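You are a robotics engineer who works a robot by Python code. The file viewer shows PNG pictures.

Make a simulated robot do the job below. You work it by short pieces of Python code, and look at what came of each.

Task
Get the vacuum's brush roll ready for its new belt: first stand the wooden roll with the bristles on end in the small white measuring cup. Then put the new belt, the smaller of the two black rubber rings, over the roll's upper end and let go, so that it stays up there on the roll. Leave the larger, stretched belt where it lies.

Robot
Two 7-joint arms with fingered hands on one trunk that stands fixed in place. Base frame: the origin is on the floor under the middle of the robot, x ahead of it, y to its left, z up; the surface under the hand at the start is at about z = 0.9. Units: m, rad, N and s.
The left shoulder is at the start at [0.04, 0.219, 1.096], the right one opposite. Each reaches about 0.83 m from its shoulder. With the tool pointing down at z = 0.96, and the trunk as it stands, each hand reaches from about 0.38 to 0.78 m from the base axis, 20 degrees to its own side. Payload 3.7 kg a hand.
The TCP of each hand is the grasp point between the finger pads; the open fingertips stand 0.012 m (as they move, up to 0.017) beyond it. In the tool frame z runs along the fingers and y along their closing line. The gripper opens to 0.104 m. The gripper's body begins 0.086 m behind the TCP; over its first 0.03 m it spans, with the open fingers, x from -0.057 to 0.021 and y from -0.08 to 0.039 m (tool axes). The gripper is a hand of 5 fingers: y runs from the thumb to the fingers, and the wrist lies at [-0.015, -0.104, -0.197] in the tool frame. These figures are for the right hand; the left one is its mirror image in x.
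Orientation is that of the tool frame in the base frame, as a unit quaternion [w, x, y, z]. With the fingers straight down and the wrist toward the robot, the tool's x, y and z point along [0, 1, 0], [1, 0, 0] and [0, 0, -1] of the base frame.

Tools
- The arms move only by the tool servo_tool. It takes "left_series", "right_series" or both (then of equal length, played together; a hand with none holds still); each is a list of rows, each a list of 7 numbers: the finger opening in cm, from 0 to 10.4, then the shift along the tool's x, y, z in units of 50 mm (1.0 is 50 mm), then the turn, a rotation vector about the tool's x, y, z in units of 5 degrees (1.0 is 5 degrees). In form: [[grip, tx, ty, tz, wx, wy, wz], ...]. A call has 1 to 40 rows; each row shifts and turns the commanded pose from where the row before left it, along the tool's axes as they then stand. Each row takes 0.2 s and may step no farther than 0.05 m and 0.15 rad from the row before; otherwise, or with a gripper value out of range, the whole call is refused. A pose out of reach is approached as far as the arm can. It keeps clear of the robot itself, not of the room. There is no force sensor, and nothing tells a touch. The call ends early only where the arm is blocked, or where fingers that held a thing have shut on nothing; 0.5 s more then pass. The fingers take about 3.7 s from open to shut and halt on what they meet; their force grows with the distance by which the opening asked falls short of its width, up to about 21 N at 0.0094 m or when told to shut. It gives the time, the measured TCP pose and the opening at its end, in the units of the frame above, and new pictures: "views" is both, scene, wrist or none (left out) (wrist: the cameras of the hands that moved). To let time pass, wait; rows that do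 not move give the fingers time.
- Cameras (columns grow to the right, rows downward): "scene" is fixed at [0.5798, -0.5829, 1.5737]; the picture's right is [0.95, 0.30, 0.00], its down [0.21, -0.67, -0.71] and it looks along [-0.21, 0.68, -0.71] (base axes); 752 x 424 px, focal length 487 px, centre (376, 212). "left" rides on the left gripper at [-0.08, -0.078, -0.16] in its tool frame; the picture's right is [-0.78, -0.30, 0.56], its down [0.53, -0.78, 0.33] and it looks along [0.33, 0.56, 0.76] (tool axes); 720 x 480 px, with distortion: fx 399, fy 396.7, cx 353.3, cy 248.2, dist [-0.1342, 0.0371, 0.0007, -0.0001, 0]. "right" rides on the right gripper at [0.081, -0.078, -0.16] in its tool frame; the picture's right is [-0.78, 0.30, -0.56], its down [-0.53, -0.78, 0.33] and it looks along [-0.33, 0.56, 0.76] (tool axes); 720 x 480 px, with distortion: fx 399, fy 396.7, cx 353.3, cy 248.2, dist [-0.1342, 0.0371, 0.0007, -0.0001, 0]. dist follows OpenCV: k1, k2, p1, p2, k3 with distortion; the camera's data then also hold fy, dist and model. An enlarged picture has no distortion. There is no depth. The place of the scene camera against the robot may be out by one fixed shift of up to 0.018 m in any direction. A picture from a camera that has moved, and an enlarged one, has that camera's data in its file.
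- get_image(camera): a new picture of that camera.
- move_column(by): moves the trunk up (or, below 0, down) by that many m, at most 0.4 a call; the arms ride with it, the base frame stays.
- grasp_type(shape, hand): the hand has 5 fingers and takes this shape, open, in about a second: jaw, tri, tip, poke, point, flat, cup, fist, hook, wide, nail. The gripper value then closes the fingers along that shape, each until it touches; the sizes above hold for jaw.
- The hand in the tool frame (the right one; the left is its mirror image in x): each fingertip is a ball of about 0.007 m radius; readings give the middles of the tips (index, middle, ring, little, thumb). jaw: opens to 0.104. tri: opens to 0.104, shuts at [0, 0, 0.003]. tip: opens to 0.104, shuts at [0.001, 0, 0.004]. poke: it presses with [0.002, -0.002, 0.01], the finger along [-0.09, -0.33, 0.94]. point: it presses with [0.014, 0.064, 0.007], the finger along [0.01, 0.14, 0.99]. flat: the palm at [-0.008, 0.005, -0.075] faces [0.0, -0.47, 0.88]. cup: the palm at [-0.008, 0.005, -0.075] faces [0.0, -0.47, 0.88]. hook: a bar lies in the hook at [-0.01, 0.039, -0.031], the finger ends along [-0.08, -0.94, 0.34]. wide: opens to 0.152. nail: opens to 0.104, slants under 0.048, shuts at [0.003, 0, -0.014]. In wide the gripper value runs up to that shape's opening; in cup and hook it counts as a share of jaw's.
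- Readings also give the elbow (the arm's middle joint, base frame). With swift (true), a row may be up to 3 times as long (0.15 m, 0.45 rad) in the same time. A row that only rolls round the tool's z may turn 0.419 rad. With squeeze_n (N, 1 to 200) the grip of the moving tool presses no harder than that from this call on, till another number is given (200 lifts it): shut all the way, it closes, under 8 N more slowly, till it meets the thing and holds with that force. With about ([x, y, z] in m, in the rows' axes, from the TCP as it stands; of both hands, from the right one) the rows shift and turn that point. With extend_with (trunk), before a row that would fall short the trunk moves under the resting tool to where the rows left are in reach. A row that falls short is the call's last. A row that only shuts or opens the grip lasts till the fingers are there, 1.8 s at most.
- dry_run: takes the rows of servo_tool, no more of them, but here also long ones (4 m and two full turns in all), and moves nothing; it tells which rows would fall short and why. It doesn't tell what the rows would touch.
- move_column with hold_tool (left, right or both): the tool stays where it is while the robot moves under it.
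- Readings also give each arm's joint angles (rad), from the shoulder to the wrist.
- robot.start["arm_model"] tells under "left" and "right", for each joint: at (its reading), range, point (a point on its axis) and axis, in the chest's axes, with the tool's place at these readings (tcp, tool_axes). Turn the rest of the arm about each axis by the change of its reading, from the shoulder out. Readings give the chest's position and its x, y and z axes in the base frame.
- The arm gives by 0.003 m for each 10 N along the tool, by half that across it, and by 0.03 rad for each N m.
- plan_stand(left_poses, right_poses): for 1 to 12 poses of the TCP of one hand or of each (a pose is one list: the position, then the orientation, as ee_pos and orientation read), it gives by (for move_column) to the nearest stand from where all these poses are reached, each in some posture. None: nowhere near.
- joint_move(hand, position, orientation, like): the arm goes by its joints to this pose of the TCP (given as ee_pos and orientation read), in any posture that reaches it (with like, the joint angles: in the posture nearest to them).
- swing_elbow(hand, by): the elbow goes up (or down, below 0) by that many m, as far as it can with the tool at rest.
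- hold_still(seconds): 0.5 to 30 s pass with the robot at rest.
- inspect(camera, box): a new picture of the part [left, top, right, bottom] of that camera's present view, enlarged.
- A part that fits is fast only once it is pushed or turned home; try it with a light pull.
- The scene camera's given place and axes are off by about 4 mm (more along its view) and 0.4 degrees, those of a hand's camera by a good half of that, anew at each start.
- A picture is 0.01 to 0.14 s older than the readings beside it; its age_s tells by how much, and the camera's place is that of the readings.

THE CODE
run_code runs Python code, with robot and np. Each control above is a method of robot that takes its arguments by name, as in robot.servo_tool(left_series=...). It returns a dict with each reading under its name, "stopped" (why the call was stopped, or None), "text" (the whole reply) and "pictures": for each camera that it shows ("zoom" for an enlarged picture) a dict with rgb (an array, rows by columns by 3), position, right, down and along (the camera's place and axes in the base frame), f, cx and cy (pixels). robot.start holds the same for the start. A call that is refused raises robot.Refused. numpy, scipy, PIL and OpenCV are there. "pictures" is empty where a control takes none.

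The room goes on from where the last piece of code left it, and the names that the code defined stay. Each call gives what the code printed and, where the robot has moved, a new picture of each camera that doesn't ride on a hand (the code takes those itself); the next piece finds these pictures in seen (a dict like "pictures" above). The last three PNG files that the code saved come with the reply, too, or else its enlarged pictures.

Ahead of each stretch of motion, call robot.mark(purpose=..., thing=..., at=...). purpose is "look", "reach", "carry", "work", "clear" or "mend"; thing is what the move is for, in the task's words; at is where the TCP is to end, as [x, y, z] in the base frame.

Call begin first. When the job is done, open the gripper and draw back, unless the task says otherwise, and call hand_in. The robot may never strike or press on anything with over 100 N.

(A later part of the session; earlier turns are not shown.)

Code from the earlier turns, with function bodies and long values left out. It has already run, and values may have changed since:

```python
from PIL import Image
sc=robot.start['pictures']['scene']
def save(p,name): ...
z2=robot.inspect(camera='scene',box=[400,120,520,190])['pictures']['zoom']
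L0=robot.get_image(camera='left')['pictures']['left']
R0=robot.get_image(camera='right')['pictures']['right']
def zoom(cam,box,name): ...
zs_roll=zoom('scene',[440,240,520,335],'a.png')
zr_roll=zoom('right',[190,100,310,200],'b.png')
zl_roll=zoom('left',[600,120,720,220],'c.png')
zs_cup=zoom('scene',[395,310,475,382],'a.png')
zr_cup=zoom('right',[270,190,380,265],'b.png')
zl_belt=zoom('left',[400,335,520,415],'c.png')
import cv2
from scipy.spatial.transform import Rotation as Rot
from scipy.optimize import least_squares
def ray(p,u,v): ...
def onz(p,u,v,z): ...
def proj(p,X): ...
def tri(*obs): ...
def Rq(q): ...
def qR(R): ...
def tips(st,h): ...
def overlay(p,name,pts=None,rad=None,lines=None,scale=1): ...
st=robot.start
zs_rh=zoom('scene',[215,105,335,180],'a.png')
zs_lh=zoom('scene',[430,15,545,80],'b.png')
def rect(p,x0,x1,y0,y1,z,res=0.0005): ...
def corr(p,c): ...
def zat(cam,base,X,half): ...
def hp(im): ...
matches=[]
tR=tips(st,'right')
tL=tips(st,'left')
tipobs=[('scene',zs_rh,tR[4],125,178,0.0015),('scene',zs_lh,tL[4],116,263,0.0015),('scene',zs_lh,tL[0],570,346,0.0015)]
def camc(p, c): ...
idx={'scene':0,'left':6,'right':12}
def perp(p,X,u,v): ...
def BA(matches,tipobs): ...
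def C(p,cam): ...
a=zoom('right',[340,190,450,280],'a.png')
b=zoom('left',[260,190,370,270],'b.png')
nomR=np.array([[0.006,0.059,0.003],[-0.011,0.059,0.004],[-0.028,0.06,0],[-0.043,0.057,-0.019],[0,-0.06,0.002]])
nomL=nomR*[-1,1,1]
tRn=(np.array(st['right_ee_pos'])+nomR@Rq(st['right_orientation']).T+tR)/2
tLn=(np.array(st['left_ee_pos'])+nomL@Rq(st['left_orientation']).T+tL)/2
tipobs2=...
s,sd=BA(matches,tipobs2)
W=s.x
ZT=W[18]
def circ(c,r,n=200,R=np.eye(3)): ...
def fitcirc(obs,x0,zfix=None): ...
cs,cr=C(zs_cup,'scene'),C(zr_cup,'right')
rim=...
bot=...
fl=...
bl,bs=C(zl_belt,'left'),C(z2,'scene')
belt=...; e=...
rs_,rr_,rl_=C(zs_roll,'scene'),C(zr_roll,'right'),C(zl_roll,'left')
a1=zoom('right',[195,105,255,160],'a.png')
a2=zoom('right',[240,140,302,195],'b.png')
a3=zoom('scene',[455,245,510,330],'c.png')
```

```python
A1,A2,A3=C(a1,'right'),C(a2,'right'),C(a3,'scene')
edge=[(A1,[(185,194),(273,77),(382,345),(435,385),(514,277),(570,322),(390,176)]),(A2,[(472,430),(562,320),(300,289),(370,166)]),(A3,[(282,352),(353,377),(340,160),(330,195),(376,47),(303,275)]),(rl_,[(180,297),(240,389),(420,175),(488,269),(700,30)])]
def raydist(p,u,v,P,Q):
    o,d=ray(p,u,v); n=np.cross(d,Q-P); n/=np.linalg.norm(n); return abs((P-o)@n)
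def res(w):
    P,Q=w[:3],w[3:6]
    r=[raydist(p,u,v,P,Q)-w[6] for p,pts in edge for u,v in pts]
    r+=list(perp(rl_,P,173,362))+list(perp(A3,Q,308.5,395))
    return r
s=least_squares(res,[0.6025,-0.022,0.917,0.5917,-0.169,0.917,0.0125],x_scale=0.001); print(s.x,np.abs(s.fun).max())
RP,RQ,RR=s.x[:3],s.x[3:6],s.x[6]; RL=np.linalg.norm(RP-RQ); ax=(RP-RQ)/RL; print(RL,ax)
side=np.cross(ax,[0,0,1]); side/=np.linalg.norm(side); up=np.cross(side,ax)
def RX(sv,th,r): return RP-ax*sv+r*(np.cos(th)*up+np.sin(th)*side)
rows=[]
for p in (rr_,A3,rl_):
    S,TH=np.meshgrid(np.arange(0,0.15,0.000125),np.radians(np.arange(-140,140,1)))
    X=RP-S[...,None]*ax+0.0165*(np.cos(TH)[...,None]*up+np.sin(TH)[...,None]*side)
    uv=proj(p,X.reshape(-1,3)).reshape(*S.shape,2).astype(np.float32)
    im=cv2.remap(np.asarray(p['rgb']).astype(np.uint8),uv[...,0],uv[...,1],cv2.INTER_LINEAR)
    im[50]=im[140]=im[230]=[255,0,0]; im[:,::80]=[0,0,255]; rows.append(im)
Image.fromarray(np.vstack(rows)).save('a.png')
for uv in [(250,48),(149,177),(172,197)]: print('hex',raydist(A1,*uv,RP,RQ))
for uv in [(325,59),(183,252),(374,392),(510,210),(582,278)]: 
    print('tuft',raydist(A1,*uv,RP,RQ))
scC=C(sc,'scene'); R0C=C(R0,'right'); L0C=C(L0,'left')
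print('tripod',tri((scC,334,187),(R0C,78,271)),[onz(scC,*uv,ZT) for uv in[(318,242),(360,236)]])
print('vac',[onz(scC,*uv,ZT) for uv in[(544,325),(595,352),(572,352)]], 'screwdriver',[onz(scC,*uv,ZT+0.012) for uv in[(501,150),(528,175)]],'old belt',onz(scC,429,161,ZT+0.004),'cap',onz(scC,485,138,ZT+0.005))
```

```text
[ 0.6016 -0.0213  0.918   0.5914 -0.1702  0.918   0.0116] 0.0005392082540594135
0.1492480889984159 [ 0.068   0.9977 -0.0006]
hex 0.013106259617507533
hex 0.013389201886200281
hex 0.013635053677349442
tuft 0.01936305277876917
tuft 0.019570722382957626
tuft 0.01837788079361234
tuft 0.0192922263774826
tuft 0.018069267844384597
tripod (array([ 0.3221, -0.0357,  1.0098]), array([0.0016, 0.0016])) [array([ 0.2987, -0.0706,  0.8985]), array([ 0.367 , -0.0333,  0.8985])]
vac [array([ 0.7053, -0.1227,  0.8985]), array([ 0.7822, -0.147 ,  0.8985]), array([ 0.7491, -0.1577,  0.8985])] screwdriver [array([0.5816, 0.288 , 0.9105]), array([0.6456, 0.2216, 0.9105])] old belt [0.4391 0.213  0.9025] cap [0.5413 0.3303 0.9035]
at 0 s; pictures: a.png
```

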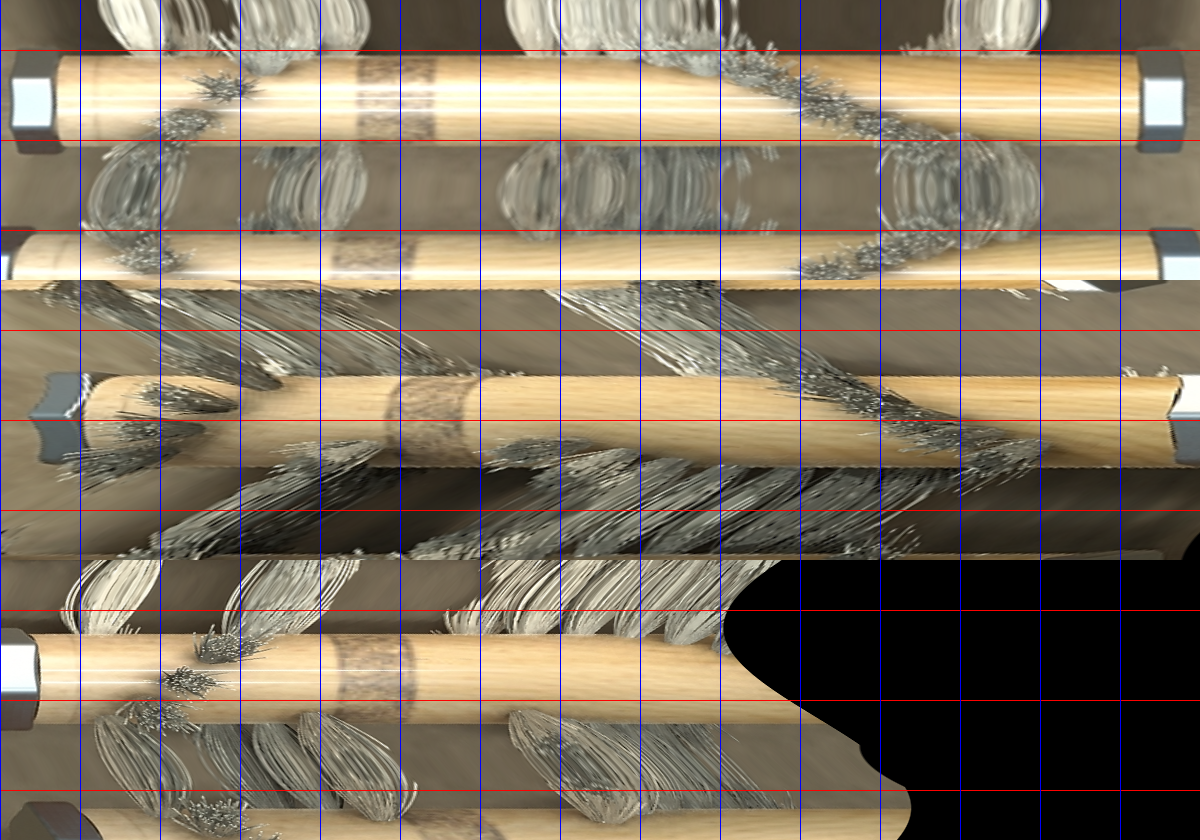

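```python
from scipy.spatial.transform import Slerp
from scipy.interpolate import CubicSpline, PchipInterpolator
def Rz(d): return Rot.from_euler('z',d,degrees=True).as_matrix()
Rdown=np.array([[0,1,0],[1,0,0],[0,0,-1.]])
def Rside(a):
    a=np.radians(a); z=np.array([np.cos(a),np.sin(a),0]); x=np.array([0,0,1.]); return np.stack([x,np.cross(z,x),z],1)
def pose(st,h): return np.array(st[h+'_ee_pos'],float),Rq(st[h+'_orientation'])
def rows_of(p0,R0_,poses,grips):
    out=[];p,R=np.array(p0),R0_
    if np.isscalar(grips): grips=[grips]*len(poses)
    for (q,Q),g in zip(poses,grips):
        out.append([float(g),*map(float,R.T@(q-p)/0.05),*map(float,np.degrees(Rot.from_matrix(R.T@Q).as_rotvec())/5)]); p,R=q,Q
    return out
def ease(t): return t*t*(3-2*t)
def bez(P,t):
    P=[np.array(p,float) for p in P]
    while len(P)>1: P=[a*(1-t)+b*t for a,b in zip(P[:-1],P[1:])]
    return P[0]
def path(P,Ra,Rb,n,r0=0,r1=1):
    rv=Rot.from_matrix(Ra.T@Rb).as_rotvec(); out=[]
    for i in range(1,n+1):
        t=i/n; k=ease(np.clip((t-r0)/(r1-r0),0,1))
        out.append((bez(P,ease(t)),Ra@Rot.from_rotvec(rv*k).as_matrix()))
    return out
def chk(rows):
    r=np.array(rows); print(len(r),'rows; max step',np.linalg.norm(r[:,1:4],axis=1).max()*0.05,'max turn',np.radians(np.linalg.norm(r[:,4:],axis=1).max()*5))
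CUP=np.array([0.5477,-0.2341]); FLOOR=0.901
Rg=np.stack([ax*[1,1,0]/np.linalg.norm(ax[:2]),side,[0,0,-1]],1); print(Rg,np.linalg.det(Rg))
pg=RP-ax*0.027+[0,0,0.006]
p0,R0_=pose(st,'right')
for aa in (45,60,75,90):
    ps=[(pg+[0,0,0.08],Rg),(pg,Rg),(pg+[0,0,0.1],Rg),(np.r_[CUP,1.11],Rside(aa)),(np.r_[CUP,1.023],Rside(aa))]
    d=robot.dry_run(right_series=rows_of(p0,R0_,ps,7)); print(aa,d)
pl,Rl=pose(st,'left')
for yaw in (0,-20,-40,-60):
    Rb=Rz(yaw)@Rdown
    ps=[(np.r_[belt[:2],0.915],Rb),(np.r_[belt[:2],1.08],Rb),(np.r_[CUP,1.085],Rb),(np.r_[CUP,1.045],Rb)]
    print(yaw,robot.dry_run(left_series=rows_of(pl,Rl,ps,7))['text'])
print('table edge',onz(scC,203,420,ZT),onz(scC,420,34,ZT))
```

```text
[[ 0.068   0.9977  0.    ]
 [ 0.9977 -0.068   0.    ]
 [-0.      0.     -1.    ]] 1.0000000000000002
45 {'stopped': None, 'text': 'every row is in reach\nright fingertips at the last pose, as now bent (base frame): [[0.591, -0.272, 1.031], [0.593, -0.272, 1.014], [0.59, -0.275, 0.997], [0.575, -0.287, 0.982], [0.508, -0.19, 1.024]]', 'every row is in reach': '', 'right fingertips at the last pose, as now bent (base frame)': [[0.591, -0.272, 1.031], [0.593, -0.272, 1.014], [0.59, -0.275, 0.997], [0.575, -0.287, 0.982], [0.508, -0.19, 1.024]], 'pictures': {}}
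60 {'stopped': None, 'text': 'every row is in reach\nright fingertips at the last pose, as now bent (base frame): [[0.6, -0.26, 1.031], [0.601, -0.26, 1.014], [0.599, -0.263, 0.997], [0.588, -0.279, 0.982], [0.498, -0.202, 1.024]]', 'every row is in reach': '', 'right fingertips at the last pose, as now bent (base frame)': [[0.6, -0.26, 1.031], [0.601, -0.26, 1.014], [0.599, -0.263, 0.997], [0.588, -0.279, 0.982], [0.498, -0.202, 1.024]], 'pictures': {}}
75 {'stopped': None, 'text': 'every row is in reach\nright fingertips at the last pose, as now bent (base frame): [[0.605, -0.246, 1.031], [0.606, -0.245, 1.014], [0.605, -0.249, 0.997], [0.598, -0.267, 0.982], [0.491, -0.216, 1.024]]', 'every row is in reach': '', 'right fingertips at the last pose, as now bent (base frame)': [[0.605, -0.246, 1.031], [0.606, -0.245, 1.014], [0.605, -0.249, 0.997], [0.598, -0.267, 0.982], [0.491, -0.216, 1.024]], 'pictures': {}}
90 {'stopped': None, 'text': 'every row is in reach\nright fingertips at the last pose, as now bent (base frame): [[0.606, -0.231, 1.031], [0.607, -0.23, 1.014], [0.607, -0.234, 0.997], [0.605, -0.253, 0.982], [0.489, -0.232, 1.024]]', 'every row is in reach': '', 'right fingertips at the last pose, as now bent (base frame)': [[0.606, -0.231, 1.031], [0.607, -0.23, 1.014], [0.607, -0.234, 0.997], [0.605, -0.253, 0.982], [0.489, -0.232, 1.024]], 'pictures': {}}
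0 left hand would fall short: row 3, 4 (row 3: the arm would meet the robot's body; short by 0.053 m and 0.0 rad; no clear posture reaches the last pose from here; it does with the tool turned by [-0.524, 0.0, 0.0] rad about the base axes; with extend_with the robot looks for a place from which the rows are in reach)
left fingertips at the last pose, as now bent (base frame): [[0.604, -0.24, 1.043], [0.605, -0.223, 1.042], [0.606, -0.206, 1.046], [0.603, -0.191, 1.065], [0.487, -0.234, 1.044]]
-20 left hand would fall short: row 3, 4 (row 3: the arm would meet the robot's body; short by 0.025 m and 0.0 rad; the last pose is in reach with the trunk moved by 0.1 m; with extend_with the robot looks for a place from which the rows are in reach)
left fingertips at the last pose, as now bent (base frame): [[0.599, -0.26, 1.043], [0.606, -0.244, 1.042], [0.612, -0.229, 1.046], [0.615, -0.214, 1.065], [0.491, -0.214, 1.044]]
-40 left hand would fall short: row 3 (row 3: joint 2 at its end (1 is at the shoulder); short by 0.012 m and 0.0 rad; another posture of the arm reaches the last pose; with extend_with the robot looks for a place from which the rows are in reach)
left fingertips at the last pose, as now bent (base frame): [[0.587, -0.276, 1.043], [0.599, -0.264, 1.042], [0.61, -0.252, 1.046], [0.618, -0.238, 1.065], [0.501, -0.197, 1.044]]
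-60 left hand would fall short: row 3, 4 (row 3: the arm would meet the robot's body; short by 0.017 m and 0.0 rad; the last pose is in reach with the trunk moved by 0.05 m; with extend_with the robot looks for a place from which the rows are in reach)
left fingertips at the last pose, as now bent (base frame): [[0.57, -0.288, 1.043], [0.585, -0.28, 1.042], [0.601, -0.272, 1.046], [0.612, -0.262, 1.065], [0.517, -0.183, 1.044]]
table edge [ 0.2726 -0.4168  0.8985] [0.2727 0.7984 0.8985]
at 0 s; pictures: scene
```

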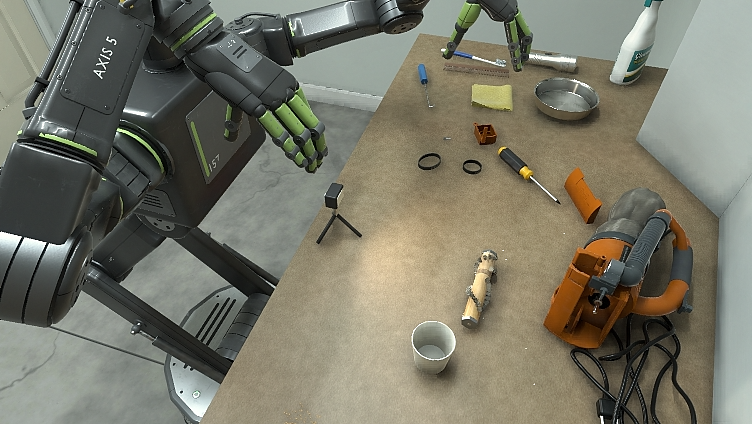

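```python
AM=robot.start['arm_model']
def fk(h,q,chest=None,dz=0):
    m=AM[h]; R=np.eye(3); t=np.zeros(3); pts=[]
    for i in range(7):
        p=np.array(m['point'][i]); a_=np.array(m['axis'][i]); a_=a_/np.linalg.norm(a_)
        pts.append(R@p+t)
        Ri=Rot.from_rotvec(a_*(q[i]-m['at'][i])).as_matrix()
        t=t+R@(p-Ri@p); R=R@Ri
    c=np.array((chest or st)['chest position'])+[0,0,dz]; A=np.array((chest or st)['chest axes']).T
    return c+A@(R@np.array(m['tcp'])+t), A@R@np.array(m['tool_axes']).T, c+np.array(pts)@A.T
print(fk('right',st['right_joint angles']))
def ik(h,p,R,q0,dz=0):
    rg=np.array(AM[h]['range']); q0=np.clip(q0,rg[:,0]+1e-3,rg[:,1]-1e-3)
    def res(q):
        P,Q,_=fk(h,q,dz=dz); return np.r_[(P-p)*100,Rot.from_matrix(Q.T@R).as_rotvec()*20,(q-q0)*0.1]
    s=least_squares(res,q0,bounds=(rg[:,0],rg[:,1])); return s.x,np.linalg.norm(s.fun[:6])
for yaw in (0,20,30,40,60):
    Rb=Rz(yaw)@Rdown
    ps=[(np.r_[0.5,-0.1,1.02],Rb),(np.r_[belt[:2],0.96],Rb),(np.r_[belt[:2],0.915],Rb)]
    print(yaw,robot.dry_run(right_series=rows_of(p0,R0_,ps,7))['text'].split('\n')[0])
    print(robot.plan_stand(right_poses=[[*map(float,p),*map(float,qR(R))] for p,R in ps[1:]])['text'])
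for yaw in (-20,-30,-40,-50,-60):
    Rb=Rz(yaw)@Rdown
    ps=[(np.r_[belt[:2],0.915],Rb),(np.r_[CUP,1.085],Rb),(np.r_[CUP+[0.01,-0.02],1.085],Rb),(np.r_[CUP,1.045],Rb)]
    print(yaw,robot.plan_stand(left_poses=[[*map(float,p),*map(float,qR(R))] for p,R in ps])['text'])
for dz in (0,0.1):
  for aa in (45,60,75,90):
    q=np.array(st['right_joint angles'])
    for p,R in path([p0,pg+[0,0,0.15],pg],R0_,Rg,6): q,e=ik('right',p,R,q,dz)
    if aa==45: print('pick',q,fk('right',q,dz=dz)[2][[3,5]])
    for p,R in path([pg,pg+[0,0,0.2],np.r_[CUP,1.2],np.r_[CUP,1.023]],Rg,Rside(aa),10,0.2,0.8): q,e=ik('right',p,R,q,dz)
    print(dz,aa,q,round(e,3),fk('right',q,dz=dz)[2][[3,5]].ravel())
```

```text
(array([ 0.312 , -0.1801,  1.207 ]), array([[ 0.0009,  1.    ,  0.0022],
       [ 1.    , -0.0009,  0.0007],
       [ 0.0007,  0.0022, -1.    ]]), array([[ 0.0404, -0.1516,  1.0965],
       [ 0.0404, -0.2201,  1.0965],
       [ 0.0907, -0.2902,  1.1365],
       [ 0.2124, -0.442 ,  1.2455],
       [ 0.2184, -0.3681,  1.3062],
       [ 0.2071, -0.1951,  1.404 ],
       [ 0.2403, -0.1952,  1.3601]]))
0 right hand would fall short: row 2, 3 (row 2: the arm would meet the other arm; short by 0.071 m and 0.0 rad; no clear posture reaches the last pose from here; it does with the tool turned by [0.262, 0.0, 0.0] rad about the base axes; with extend_with the robot looks for a place from which the rows are in reach)
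by: None
20 right hand would fall short: row 2, 3 (row 2: the arm would meet the other arm; short by 0.044 m and 0.0 rad; another posture of the arm reaches the last pose; with extend_with the robot looks for a place from which the rows are in reach)
by: 0.1
30 right hand would fall short: row 2, 3 (row 2: the arm would meet the other arm; short by 0.031 m and 0.0 rad; another posture of the arm reaches the last pose; with extend_with the robot looks for a place from which the rows are in reach)
by: 0.1
40 right hand would fall short: row 2 (row 2: the arm would meet the other arm; short by 0.018 m and 0.0 rad; another posture of the arm reaches the last pose; with extend_with the robot looks for a place from which the rows are in reach)
by: 0.1
60 every row is in reach
by: 0.0
-20 by: None
-30 by: None
-40 by: None
-50 by: None
-60 by: None
pick [ 1.6325  0.3453 -1.5816  1.4496  1.0223 -1.3492  1.2366] [[ 0.3451 -0.3086  1.1151]
 [ 0.4945 -0.0561  1.1212]]
0 45 [ 0.5664  1.1646 -0.7371  2.1845 -0.2467 -0.7123  3.002 ] 0.0 [ 0.1268 -0.5061  0.9883  0.3344 -0.2996  1.008 ]
0 60 [ 0.3819  1.1361 -0.4486  2.0321  0.2317 -0.2561  2.5184] 0.0 [ 0.1099 -0.5041  0.972   0.3586 -0.3526  1.008 ]
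0 75 [ 0.4567  1.102  -0.4364  1.8175  2.179  -0.2893  0.5887] 0.0 [ 0.1232 -0.4992  0.9691  0.3957 -0.3976  1.008 ]
0 90 [ 0.6132  0.9992 -0.4704  1.5533  2.4386 -0.7104  0.301 ] 0.0 [ 0.1581 -0.4819  0.9602  0.4432 -0.4313  1.008 ]
pick [ 1.4607  0.3339 -1.6522  1.4215  0.856  -1.2242  1.32  ] [[ 0.3446 -0.3052  1.1612]
 [ 0.4945 -0.0561  1.1212]]
0.1 45 [ 0.1706  0.9114 -0.4902  2.023  -0.5722 -0.5159  3.002 ] 0.0 [ 0.092  -0.465   1.0007  0.3344 -0.2996  1.008 ]
0.1 60 [ 0.1478  0.913  -0.3464  1.8785  0.2044 -0.0812  2.2718] 0.0 [ 0.0884 -0.4669  1.0021  0.3586 -0.3526  1.008 ]
0.1 75 [ 0.2207  0.8185 -0.2249  1.6687  2.1664 -0.4517  0.2769] 0.0 [ 0.1076 -0.4486  0.9861  0.3957 -0.3976  1.008 ]
0.1 90 [ 0.4567  0.86   -0.4222  1.4008  2.4779 -0.7895  0.0318] 0.0 [ 0.1508 -0.4551  1.0132  0.4432 -0.4313  1.0079]
at 0 s; pictures: scene
```

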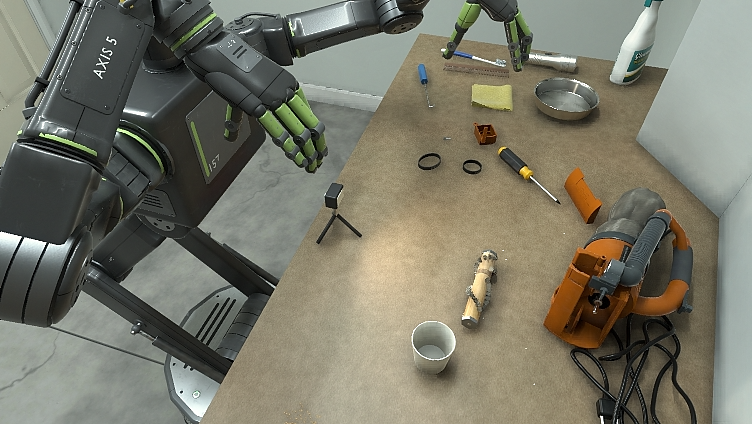

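```python
def show(r,h='right'):
    print('t',r['t'],'stopped',r['stopped'])
    for k in('ee_pos','orientation','gripper_width','fingertips','joint angles','elbow'): print(' ',k,r[h+'_'+k])
    print('  chest',r['chest position'],'left',r['left_ee_pos'])
robot.mark(purpose='reach',thing='wooden roll with the bristles',at=[*map(float,pg)])
r=robot.move_column(by=0.1,hold_tool='right'); show(r)
r=robot.grasp_type(shape='tri',hand='right'); show(r)
p0,R0_=pose(r,'right')
ps=path([p0,pg+[-0.03,-0.015,0.22],pg+[0,0,0.12],pg],R0_,Rg,22,0,0.7)
rows=rows_of(p0,R0_,ps,np.interp(np.arange(22),[0,12],[10.4,6.4])); chk(rows)
print(robot.dry_run(right_series=rows)['text'])
for yaw in (30,40,50,60,70):
    Rb=Rz(yaw)@Rdown
    q=[(np.r_[0.55,-0.05,1.0],Rb),(np.r_[belt[:2],0.96],Rb),(np.r_[belt[:2],0.912],Rb)]
    print(yaw,robot.dry_run(right_series=rows_of(p0,R0_,q,6))['text'].split('\n')[0])
```

```text
t 2.1 stopped None
  ee_pos [0.3141, -0.1796, 1.2046]
  orientation [-0.002, 0.707, 0.707, -0.001]
  gripper_width 0.1038
  fingertips [[0.006, 0.0574, 0.0027], [-0.011, 0.0595, 0.0044], [-0.0284, 0.0593, 0.0007], [-0.0424, 0.0569, -0.019], [-0.0002, -0.0593, 0.0021]]
  joint angles [2.073, 0.956, -1.133, 2.372, 1.747, -1.852, 1.422]
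  elbow [0.2093, -0.4694, 1.3004]
  chest [0.0019, -0.0011, 1.1956] left [0.5182, 0.1763, 1.2712]
t 3.0 stopped None
  ee_pos [0.3146, -0.1795, 1.2053]
  orientation [-0.002, 0.707, 0.707, -0.001]
  gripper_width 0.1019
  fingertips [[0.0083, 0.0582, 0.0023], [-0.0089, 0.0586, 0.0037], [-0.0237, -0.0064, -0.0531], [-0.0375, -0.0089, -0.0571], [-0.0002, -0.0593, 0.0021]]
  joint angles [2.073, 0.956, -1.133, 2.37, 1.747, -1.852, 1.422]
  elbow [0.2093, -0.4694, 1.3004]
  chest [0.0019, -0.0011, 1.1955] left [0.5182, 0.1763, 1.2715]
22 rows; max step 0.034211744028558755 max turn 0.006628937047221233
every row is in reach
right fingertips at the last pose, as now bent (base frame): [[0.657, -0.044, 0.923], [0.657, -0.061, 0.922], [0.59, -0.071, 0.979], [0.587, -0.084, 0.983], [0.54, -0.044, 0.924]]
30 every row is in reach
40 every row is in reach
50 every row is in reach
60 every row is in reach
70 every row is in reach
at 3 s; pictures: scene
```

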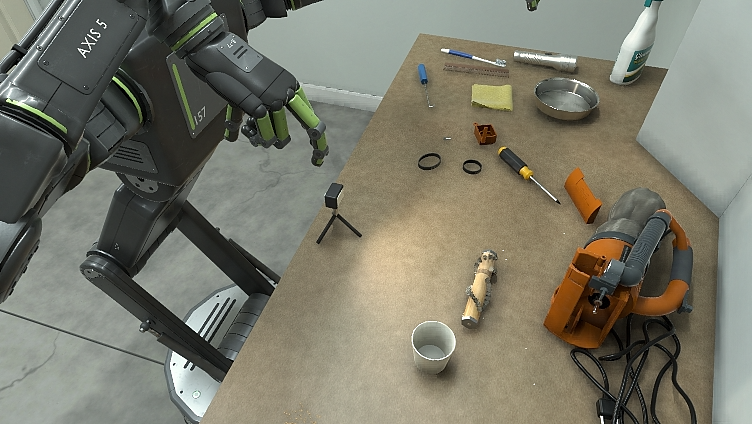

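```python
a=C(zoom('scene',[215,85,345,175],'a.png'),'scene')
def T(r,X,h='right'):
    p,R=pose(r,h); return p+np.atleast_2d(X)@R.T
overlay(a,'a.png',tips(r,'right'),0.007,lines=[T(r,[[-0.026,-0.03,z],[-0.026,0.05,z]]) for z in(-0.0135,-0.025)])
b=C(robot.get_image(camera='right')['pictures']['right'],'right'); overlay(b,'b.png',tips(r,'right'),0.007,lines=[T(r,[[-0.026,-0.03,z],[-0.026,0.05,z]]) for z in(-0.0135,-0.025)])
```

```text
a.png (424, 752, 3) {'f': 2295.7, 'cx': 828.3, 'cy': 598.3} None
at 3 s; pictures: a.png, b.png
```

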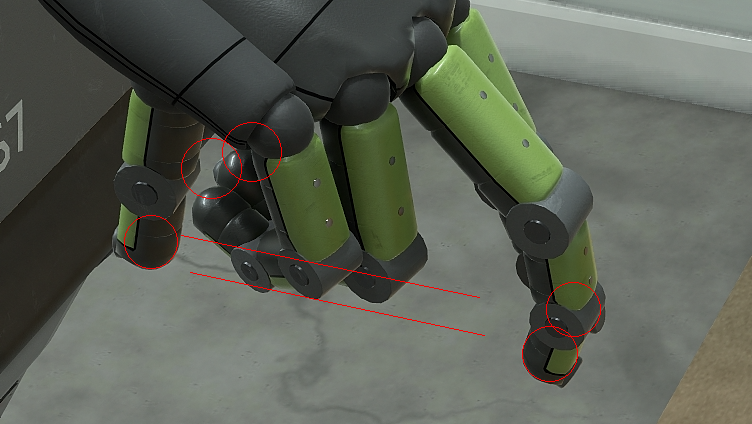

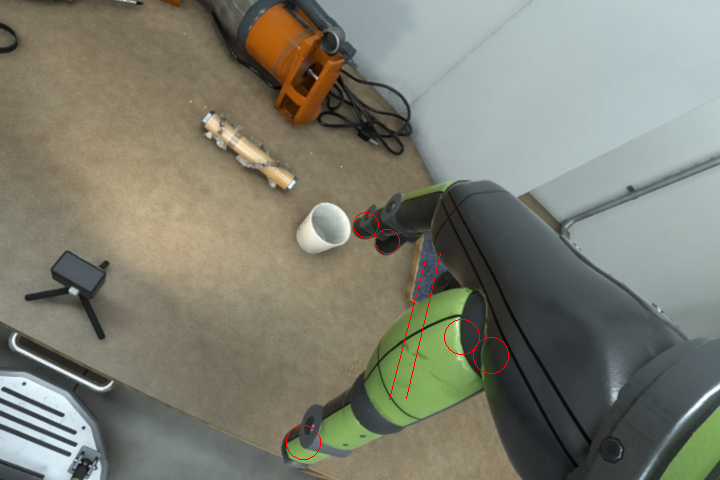

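```python
pg=RP-ax*0.028+[0,0,0.0065]
ps=path([p0,pg+[-0.03,-0.015,0.22],pg+[0,0,0.12],pg],R0_,Rg,22,0,0.7)
rows=rows_of(p0,R0_,ps,np.interp(np.arange(22),[0,12],[10.2,6.2]))
robot.mark(purpose='reach',thing='wooden roll with the bristles',at=[*map(float,pg)])
r=robot.servo_tool(right_series=rows); show(r); print(pg)
def rollines(P,Q):
    u=(P-Q)/np.linalg.norm(P-Q); e1=np.cross(u,[0.3,0.2,0.9]); e1/=np.linalg.norm(e1); R=np.stack([e1,np.cross(u,e1),u],1)
    return [circ(P,0.0135,R=R),circ(Q,0.0135,R=R),circ(P,0.001,R=R),circ(Q,0.001,R=R)]
def img(cam): return C(robot.get_image(camera=cam)['pictures'][cam],cam)
b=img('right'); overlay(b,'b.png',tips(r,'right')[[0,1,4]],0.007,lines=rollines(RP,RQ))
a=C(zat('scene',scC,(RP+RQ)/2+[0,0.02,0],0.085),'scene'); overlay(a,'a.png',tips(r,'right')[[0,1,4]],0.007,lines=rollines(RP,RQ))
c=C(zat('right',b,pg,0.045),'right'); overlay(c,'c.png',tips(r,'right')[[0,1,4]],0.007,lines=rollines(RP,RQ))
print(tips(r,'right'))
```

```text
t 8.5 stopped None
  ee_pos [0.599, -0.0504, 0.9268]
  orientation [0.0, 0.73, 0.683, 0.002]
  gripper_width 0.0627
  fingertips [[0.0085, 0.038, 0.0041], [-0.0088, 0.0378, 0.0031], [-0.0251, -0.0075, -0.0562], [-0.037, -0.0082, -0.0623], [-0.0001, -0.0393, 0.0032]]
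  joint angles [1.485, 0.351, -1.669, 1.457, 0.867, -1.227, 1.339]
  elbow [0.3421, -0.3086, 1.1674]
  chest [0.0046, 0.0014, 1.1936] left [0.518, 0.1767, 1.2715]
[ 0.5997 -0.0492  0.9245]
[[ 0.6375 -0.0444  0.9228]
 [ 0.6361 -0.0617  0.9238]
 [ 0.5897 -0.0751  0.9829]
 [ 0.5882 -0.0869  0.989 ]
 [ 0.5598 -0.0479  0.9235]]
at 9 s; pictures: scene, b.png, a.png, c.png
```

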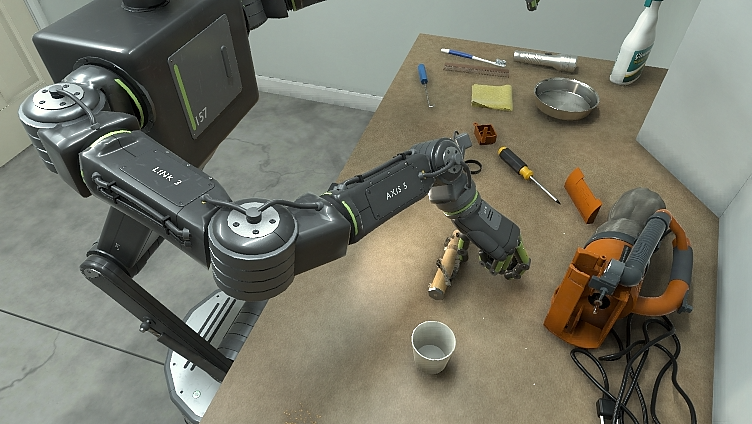

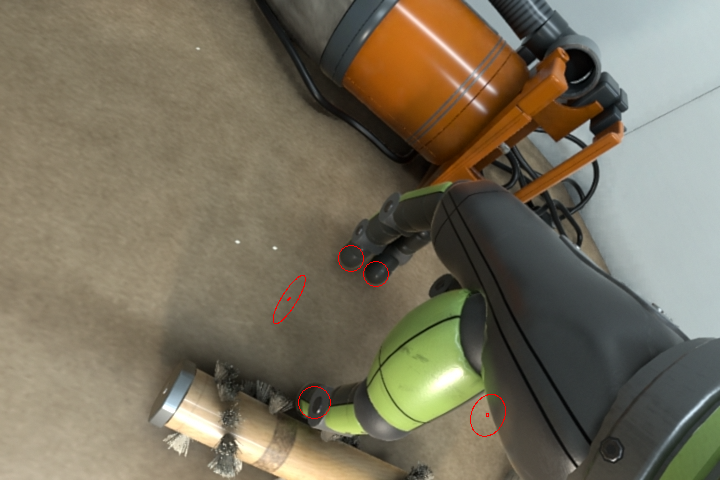

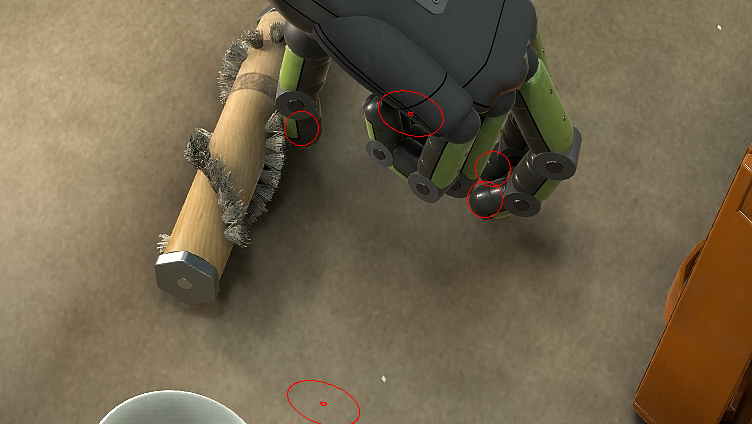

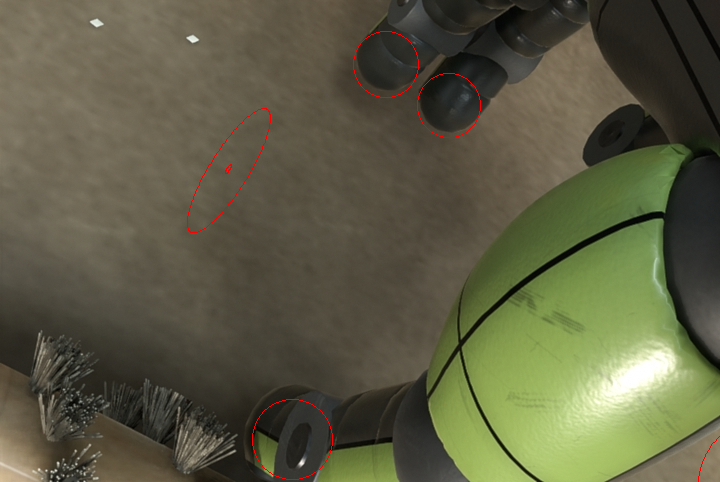

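```python
a=C(zoom('scene',[415,220,490,305],'a.png'),'scene')
b=C(zoom('right',[130,340,350,480],'b.png'),'right')
c=img('left'); save(c,'c.png'); L1=c
```

```text
a.png (424, 752, 3) {'f': 2430.7, 'cx': -5.6, 'cy': -39.9} None
b.png (482, 720, 3) {'f': 1199.1, 'cx': 729.9, 'cy': -279.4} None
at 9 s; pictures: a.png, b.png, c.png
```

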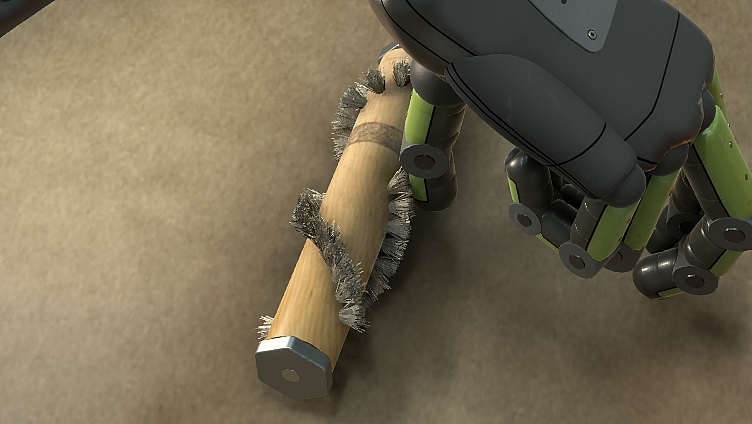

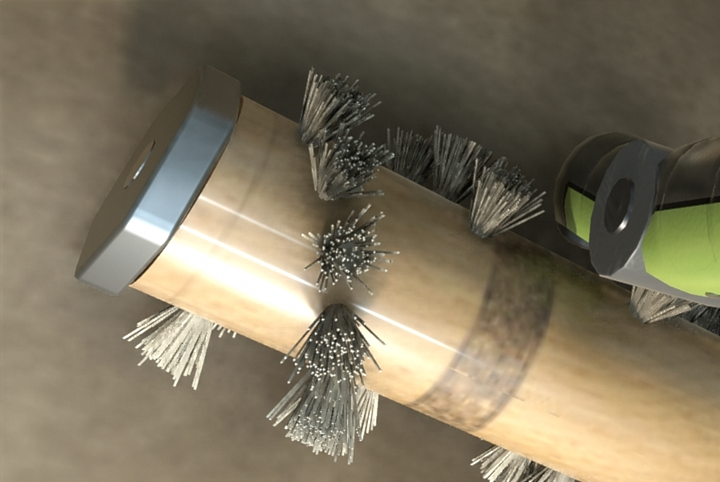

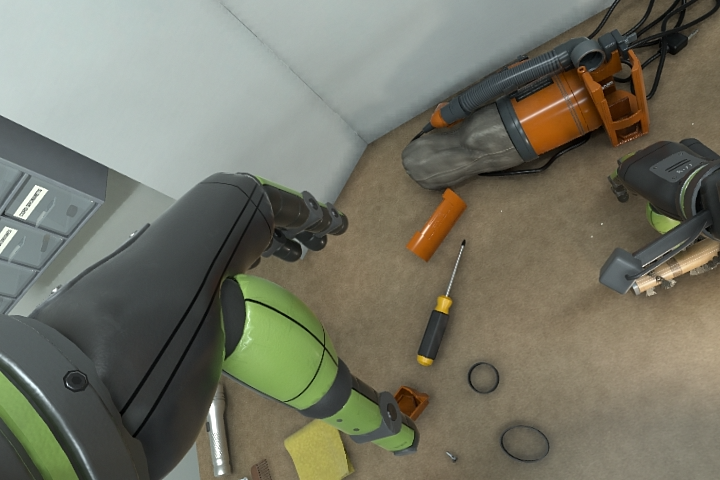

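```python
def fitroll(edge,ends,P0,Q0):
    def res(w):
        P,Q=w[:3],w[3:6]
        r=[raydist(p,u,v,P,Q)-RR for p,pts in edge for u,v in pts]
        for p,which,u,v in ends: r+=list(perp(p,P if which=='P' else Q,u,v))
        r.append(np.linalg.norm(P-Q)-RL)
        return r
    s=least_squares(res,np.r_[P0,Q0],x_scale=0.001); print(s.x,'res',np.abs(s.fun).max(),'len',np.linalg.norm(s.x[:3]-s.x[3:])); return s.x[:3],s.x[3:]
P1,Q1=fitroll([(b,[(242,96),(131,286),(408,405),(560,254)]),(a,[(268,336),(335,360),(333,175),(298,262)])],[(b,'P',138,165),(a,'Q',290.5,375.5)],onz(b,138,165,0.918),onz(a,290.5,375.5,0.918))
ax1=(P1-Q1)/np.linalg.norm(P1-Q1); print(ax1,np.degrees(np.arctan2(ax1[0],ax1[1])))
th=tips(r,'right')[4]; print('thumb to axis',np.linalg.norm(np.cross(th-P1,ax1)))
c=C(zoom('scene',[395,310,475,382],'c.png'),'scene'); overlay(c,'c.png',lines=[circ([*rim[:2],rim[3]],rim[2]),circ([*bot[:2],ZT],bot[2])])
a=C(zoom('scene',[415,220,490,305],'a.png'),'scene'); overlay(a,'a.png',lines=rollines(P1,Q1))
b=C(zoom('right',[200,215,310,275],'b.png'),'right'); overlay(b,'b.png',[onz(rr_,76,7.5,ZT),onz(rr_,148.5,36,ZT)])
```

```text
[ 0.5432  0.0141  0.9221  0.5308 -0.1347  0.9195] res 0.0003512077613213732 len 0.14928401728609272
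[0.0828 0.9964 0.0176] 4.750332627772582
thumb to axis 0.021821970756334946
c.png (424, 752, 3) {'f': 2869.6, 'cx': 28.6, 'cy': -577.1} None
a.png (424, 752, 3) {'f': 2430.7, 'cx': -5.6, 'cy': -39.9} None
b.png (482, 720, 3) {'f': 2538.9, 'cx': 995.9, 'cy': 262.2} None
at 9 s; pictures: c.png, a.png, b.png
```

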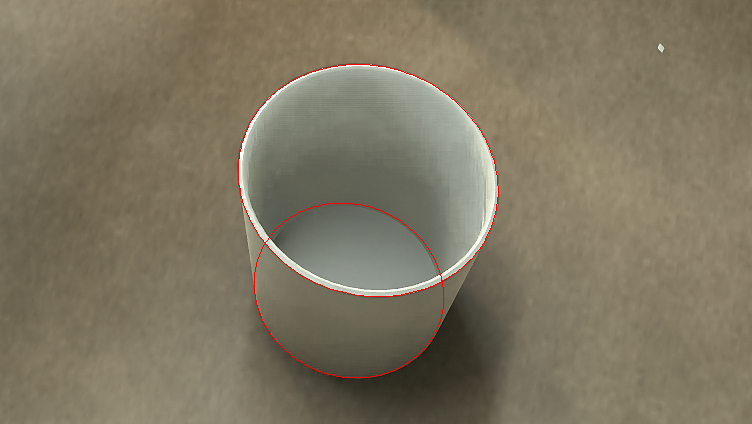

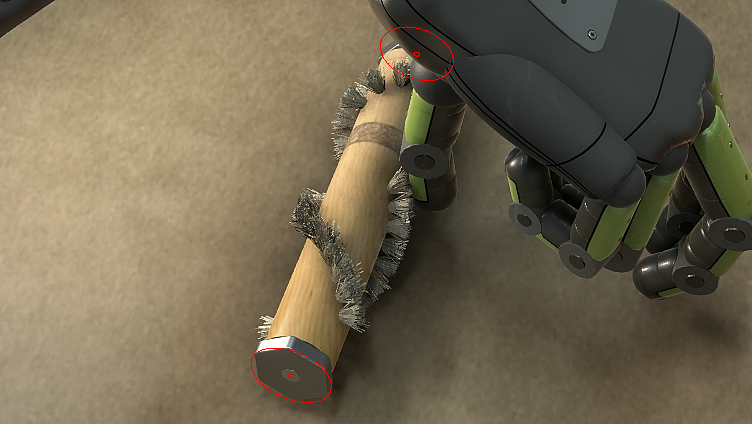

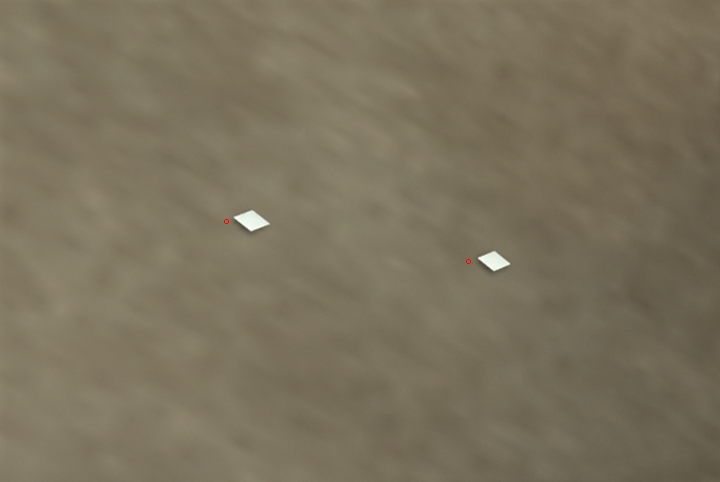

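```python
def getmatches(pts,cams,zt,half=0.025):
    out=[]; bases={c:img(c) for c in cams}
    for x,y in pts:
        X=np.array([x,y,zt]); vs={}
        for cam in cams:
            p=zat(cam,bases[cam],X,half*1.3)
            if p is not None: vs[cam]=p
        rs={c:rect(C(p,c),x-half,x+half,y-half,y+half,zt,half/60) for c,p in vs.items()}
        ref=cams[0]
        if ref not in rs: continue
        Tm=hp(rs[ref][0])[20:100,20:100]
        obs=[(ref,vs[ref],*proj(C(vs[ref],ref),X)[0])]
        for c in rs:
            if c==ref or rs[c][1][20:100,20:100].mean()<0.98: continue
            m=cv2.matchTemplate(hp(rs[c][0]),Tm,cv2.TM_CCOEFF_NORMED)
            j,i=np.unravel_index(m.argmax(),m.shape)
            if 0<i<m.shape[1]-1 and 0<j<m.shape[0]-1:
                di=0.5*(m[j,i-1]-m[j,i+1])/(m[j,i-1]-2*m[j,i]+m[j,i+1]); dj=0.5*(m[j-1,i]-m[j+1,i])/(m[j-1,i]-2*m[j,i]+m[j+1,i])
                d=np.array([(i+di-20),(j+dj-20),0])*half/60
                print((x,y),c,round(float(m.max()),2),d)
                if m.max()>0.7: obs.append((c,vs[c],*proj(C(vs[c],c),X+d)[0]))
        if len(obs)>1: out.append((X,obs))
    return out
m2=getmatches([(0.6,0.10),(0.66,0.08),(0.7,0.05),(0.7,0.13),(0.57,0.07),(0.63,0.16),(0.72,-0.0),(0.62,0.04)],['right','scene','left'],ZT)
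def BA2(groups,tipobs):
    allm=[(g,m) for g,ms in enumerate(groups) for m in ms]; G=len(groups); o=19+12*G
    def res(w):
        r=[]; zt=w[18]
        for k,(g,(X,obs)) in enumerate(allm):
            P=np.array([w[o+2*k],w[o+1+2*k],zt])
            for c,p,u,v in obs:
                q=camc(p,w[idx[c]:idx[c]+6])
                if c!='scene':
                    j=19+12*g+(6 if c=='right' else 0); q=corr(q,w[j:j+6])
                r+=list(perp(q,P,u,v)/0.0002)
        for c,p,X,u,v,s in tipobs: r+=list(perp(camc(p,w[idx[c]:idx[c]+6]),X,u,v)/s)
        r+=list(w[0:3]/0.011)+list(w[3:6]/np.radians(0.3))
        for k in(6,12): r+=list(w[k:k+3]/[0.002,0.002,0.003])+list(w[k+3:k+6]/np.radians(0.22))
        r+=list((w[19:o].reshape(-1,6)/[0.0007,0.0007,0.0007,0.0015,0.0015,0.0015]).ravel())
        return np.array(r)
    w0=np.r_[W[:19],np.zeros(12*G),np.array([m[0][:2] for g,m in allm]).ravel()]
    s=least_squares(res,w0,x_scale=0.001,max_nfev=6)
    sd=np.sqrt(np.diag(np.linalg.inv(s.jac.T@s.jac)))
    print('chi2',2*s.cost,len(s.fun)-len(w0)); print(s.x[:18].reshape(3,6),'table',s.x[18],sd[18]); print(s.x[19:o].reshape(-1,6))
    return s.x
W2=BA2([matches,m2],tipobs2)
save(img('scene'),'a.png')
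```

```text
(0.6, 0.1) left 0.52 [0.0001 0.0013 0.    ]
(0.66, 0.08) scene 0.44 [-0.0015  0.0007  0.    ]
(0.66, 0.08) left 0.97 [-0.0009  0.0015  0.    ]
(0.7, 0.05) scene 0.96 [-0.0023  0.0009  0.    ]
(0.7, 0.05) left 0.95 [-0.0015  0.0018  0.    ]
(0.7, 0.13) scene 0.95 [-0.0022 -0.0002  0.    ]
(0.7, 0.13) left 0.95 [-0.0014  0.0006  0.    ]
(0.57, 0.07) left 0.97 [0.0004 0.0018 0.    ]
(0.72, -0.0) scene 0.91 [-0.0026  0.0014  0.    ]
(0.72, -0.0) left 0.96 [-0.0018  0.0024  0.    ]
(0.62, 0.04) left 0.98 [-0.0003  0.0021  0.    ]
chi2 22.16377253312417 79
[[-0.0071  0.0094 -0.0065 -0.0094 -0.0001 -0.0017]
 [ 0.0001  0.0021 -0.0057  0.001   0.0039  0.0013]
 [ 0.0001 -0.0014 -0.0007 -0.0011  0.0001 -0.0038]] table 0.9008358292596634 0.0010581674276214687
[[ 0.0002 -0.0001  0.0001  0.0001 -0.0005 -0.0005]
 [ 0.0005  0.0002  0.0005 -0.     -0.0004  0.0007]
 [-0.0002 -0.0004  0.     -0.0009  0.0004 -0.0004]
 [-0.0003  0.0003 -0.0006  0.0001  0.0009 -0.0002]]
at 9 s; pictures: a.png
```

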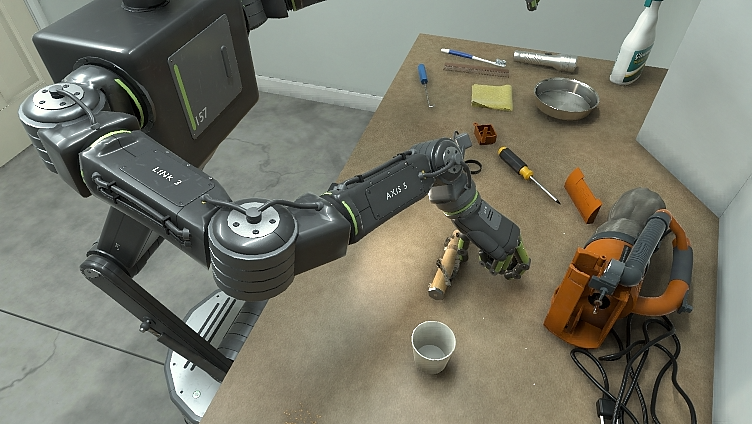

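```python
W=W2.copy(); ZT=W[18]; scC=C(sc,'scene')
cs,cr=C(zs_cup,'scene'),C(zr_cup,'right')
rim,e=fitcirc([(cs,[(239,172),(358,64),(498,188),(378,297)]),(cr,[(267,190),(362,83),(521,255),(422,357)])],[0.55,-0.23,0.03,0.96]); print('rim',rim,e)
bot,e=fitcirc([(cs,[(358,378),(300,362),(268,332),(410,361)]),(cr,[(178,290),(290,408),(200,356),(240,394)])],[0.55,-0.23,0.03,0.9],ZT); print('bot',bot,e)
fl,e=fitcirc([(cs,[(345,206),(300,217),(280,240),(400,224),(432,262)]),(cr,[(283,218),(320,237),(350,276),(362,320)])],[0.55,-0.23,0.03,0.9]); print('floor',fl,e)
bl,bs=C(zl_belt,'left'),C(z2,'scene')
belt,e=fitcirc([(bl,[(223,212),(319,109.5),(425,222),(330,326)]),(bs,[(393.5,271),(446,239),(509.5,278),(457,311)])],[0.54,0.23,0.02,0.91]); print('belt',belt,e)
a=C(zoom('scene',[415,220,490,305],'a.png'),'scene'); b=C(zoom('right',[130,340,350,480],'b.png'),'right')
P1,Q1=fitroll([(b,[(242,96),(131,286),(408,405),(560,254)]),(a,[(268,336),(335,360),(333,175),(298,262)])],[(b,'P',138,165),(a,'Q',290.5,375.5)],P1,Q1)
ax1=(P1-Q1)*[1,1,0]; ax1/=np.linalg.norm(ax1)
Rg=np.stack([ax1,np.cross(ax1,[0,0,1]),[0,0,-1]],1)
pg=P1-ax1*0.028; pg[2]=0.9225
hov=pg+[0,0,0.038]
p0,R0_=pose(r,'right')
ps=path([p0,p0+[0.022,0,0.02],p0+[0.005,0.003,0.075],hov+[0,0,0.035],hov],R0_,Rg,12,0.2,0.9)
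for p,R in ps:
    th=p+R@[0,-0.04,0.003]; print(p,round(np.linalg.norm(np.cross(th-P1,ax1)),4))
rows=rows_of(p0,R0_,ps,6.2); chk(rows)
robot.mark(purpose='mend',thing='wooden roll with the bristles, which shifted on the table',at=[*map(float,pg)])
r=robot.servo_tool(right_series=rows); show(r); print(hov)
b=img('right'); overlay(b,'b.png',tips(r,'right')[[0,1,4]],0.007,lines=rollines(P1,Q1))
a=C(zoom('scene',[415,220,490,305],'a.png'),'scene'); overlay(a,'a.png',lines=rollines(P1,Q1))
c=C(zat('right',b,pg,0.045),'right'); overlay(c,'c.png',lines=rollines(P1,Q1))
```

```text
rim [ 0.5466 -0.2339  0.031   0.9551] 0.0006813142271081471
bot [ 0.5464 -0.2337  0.0242  0.9   ] 0.0002851655568196429
floor [ 0.5472 -0.2334  0.0217  0.9024] 0.0006912933709822301
belt [0.5302 0.2199 0.0198 0.9094] 0.0006144992687163037
a.png (424, 752, 3) {'f': 2430.7, 'cx': -5.6, 'cy': -39.9} None
b.png (482, 720, 3) {'f': 1199.1, 'cx': 729.9, 'cy': -279.4} None
[ 0.543   0.0145  0.9238  0.5302 -0.1343  0.9211] res 0.00032769036494838255 len 0.14929362674967495
[ 0.6006 -0.0504  0.9285] 0.0231
[ 0.6042 -0.0503  0.9337] 0.0274
[ 0.607  -0.0496  0.943 ] 0.0334
[ 0.6061 -0.0477  0.9555] 0.0402
[ 0.5998 -0.0438  0.9687] 0.0471
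[ 0.5881 -0.0377  0.9792] 0.0532
[ 0.5734 -0.0303  0.9844] 0.0579
[ 0.559  -0.023   0.9835] 0.0604
[ 0.5483 -0.0175  0.9778] 0.0602
[ 0.5425 -0.0144  0.9699] 0.0575
[ 0.5407 -0.0135  0.9632] 0.054
[ 0.5406 -0.0134  0.9605] 0.0523
12 rows; max step 0.01730254913686986 max turn 0.0035662314441193034
t 11.3 stopped None
  ee_pos [0.5402, -0.0143, 0.9595]
  orientation [0.0, 0.738, 0.675, -0.002]
  gripper_width 0.0627
  fingertips [[0.0085, 0.038, 0.0041], [-0.0088, 0.0378, 0.0031], [-0.0251, -0.0075, -0.0562], [-0.037, -0.0082, -0.0623], [-0.0001, -0.0393, 0.0032]]
  joint angles [1.532, 0.316, -1.641, 1.662, 0.878, -1.429, 1.51]
  elbow [0.3464, -0.3, 1.1803]
  chest [0.0045, 0.0013, 1.1967] left [0.518, 0.1768, 1.2715]
[ 0.5406 -0.0134  0.9605]
a.png (424, 752, 3) {'f': 2430.7, 'cx': -5.6, 'cy': -39.9} None
at 11 s; pictures: scene, b.png, a.png, c.png
```

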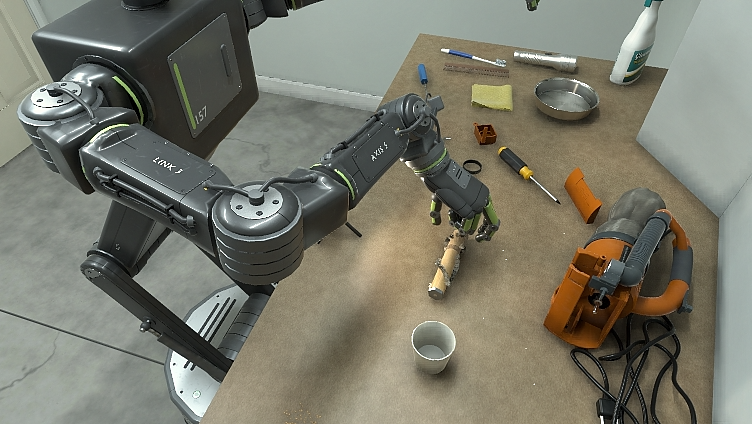

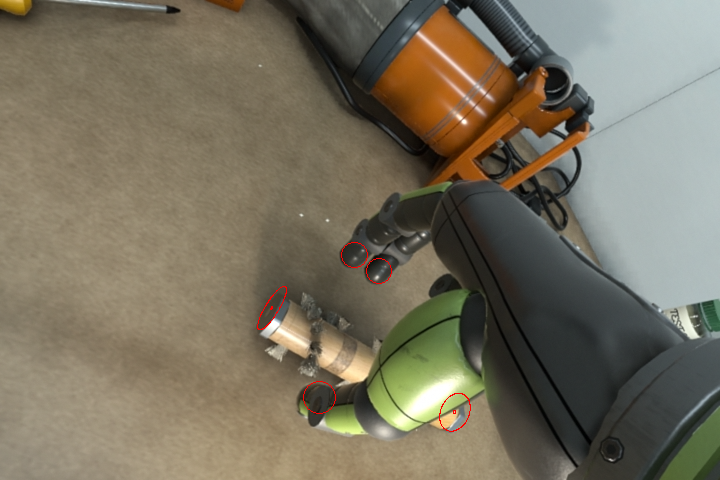

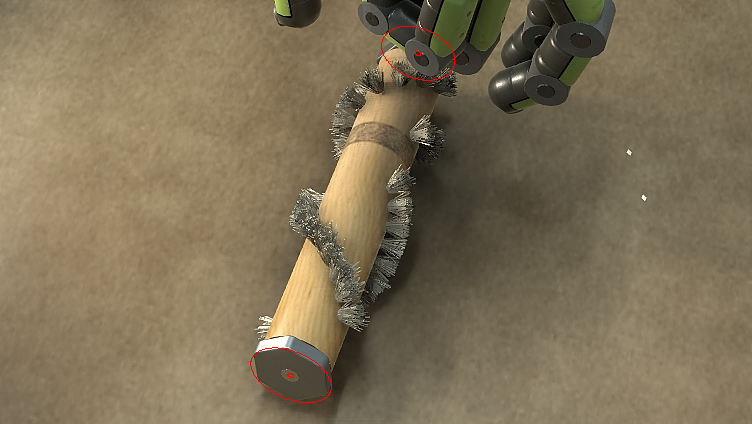

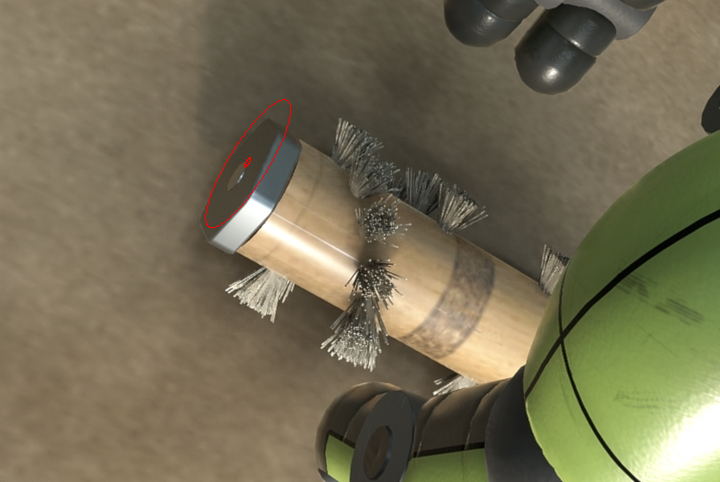

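```python
P1=onz(c,236,175,0.9205); Q1=onz(a,289.5,374.5,0.9205); print(P1,Q1,np.linalg.norm(P1-Q1))
ax1=(P1-Q1)/np.linalg.norm(P1-Q1)
Rg=np.stack([ax1,np.cross(ax1,[0,0,1]),[0,0,-1]],1)
pg=P1-ax1*0.028+[0.0005,0,0]; pg[2]=0.9225
p0,R0_=pose(r,'right')
ps=path([p0,pg],R0_,Rg,5)
rows=rows_of(p0,R0_,ps,6.2)+[[0,0,0,0,0,0,0]]
robot.mark(purpose='reach',thing='wooden roll with the bristles',at=[*map(float,pg)])
r=robot.servo_tool(right_series=rows,squeeze_n=18); show(r); print(pg)
b=img('right'); overlay(b,'b.png',tips(r,'right')[[0,1,4]],0.007,lines=rollines(P1,Q1))
a=C(zoom('scene',[415,220,490,305],'a.png'),'scene'); overlay(a,'a.png',lines=rollines(P1,Q1))
c=C(zat('right',b,pg,0.04),'right'); overlay(c,'c.png',lines=rollines(P1,Q1))
```

```text
[0.541  0.0147 0.9205] [ 0.5296 -0.1336  0.9205] 0.1487300019280211
t 15.4 stopped None
  ee_pos [0.5388, -0.0105, 0.922]
  orientation [0.002, 0.733, 0.68, 0.001]
  gripper_width 0.0212
  fingertips [[0.0098, 0.0099, 0.0036], [-0.009, 0.0193, 0.0029], [-0.0259, -0.0067, -0.0593], [-0.0354, -0.0067, -0.0677], [0.0002, -0.022, 0.003]]
  joint angles [1.475, 0.307, -1.693, 1.644, 0.806, -1.372, 1.545]
  elbow [0.3473, -0.2942, 1.1648]
  chest [0.0028, 0.0008, 1.1973] left [0.5183, 0.1774, 1.27]
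[ 0.5394 -0.0132  0.9225]
a.png (424, 752, 3) {'f': 2430.7, 'cx': -5.6, 'cy': -39.9} None
at 15 s; pictures: scene, b.png, a.png, c.png
```

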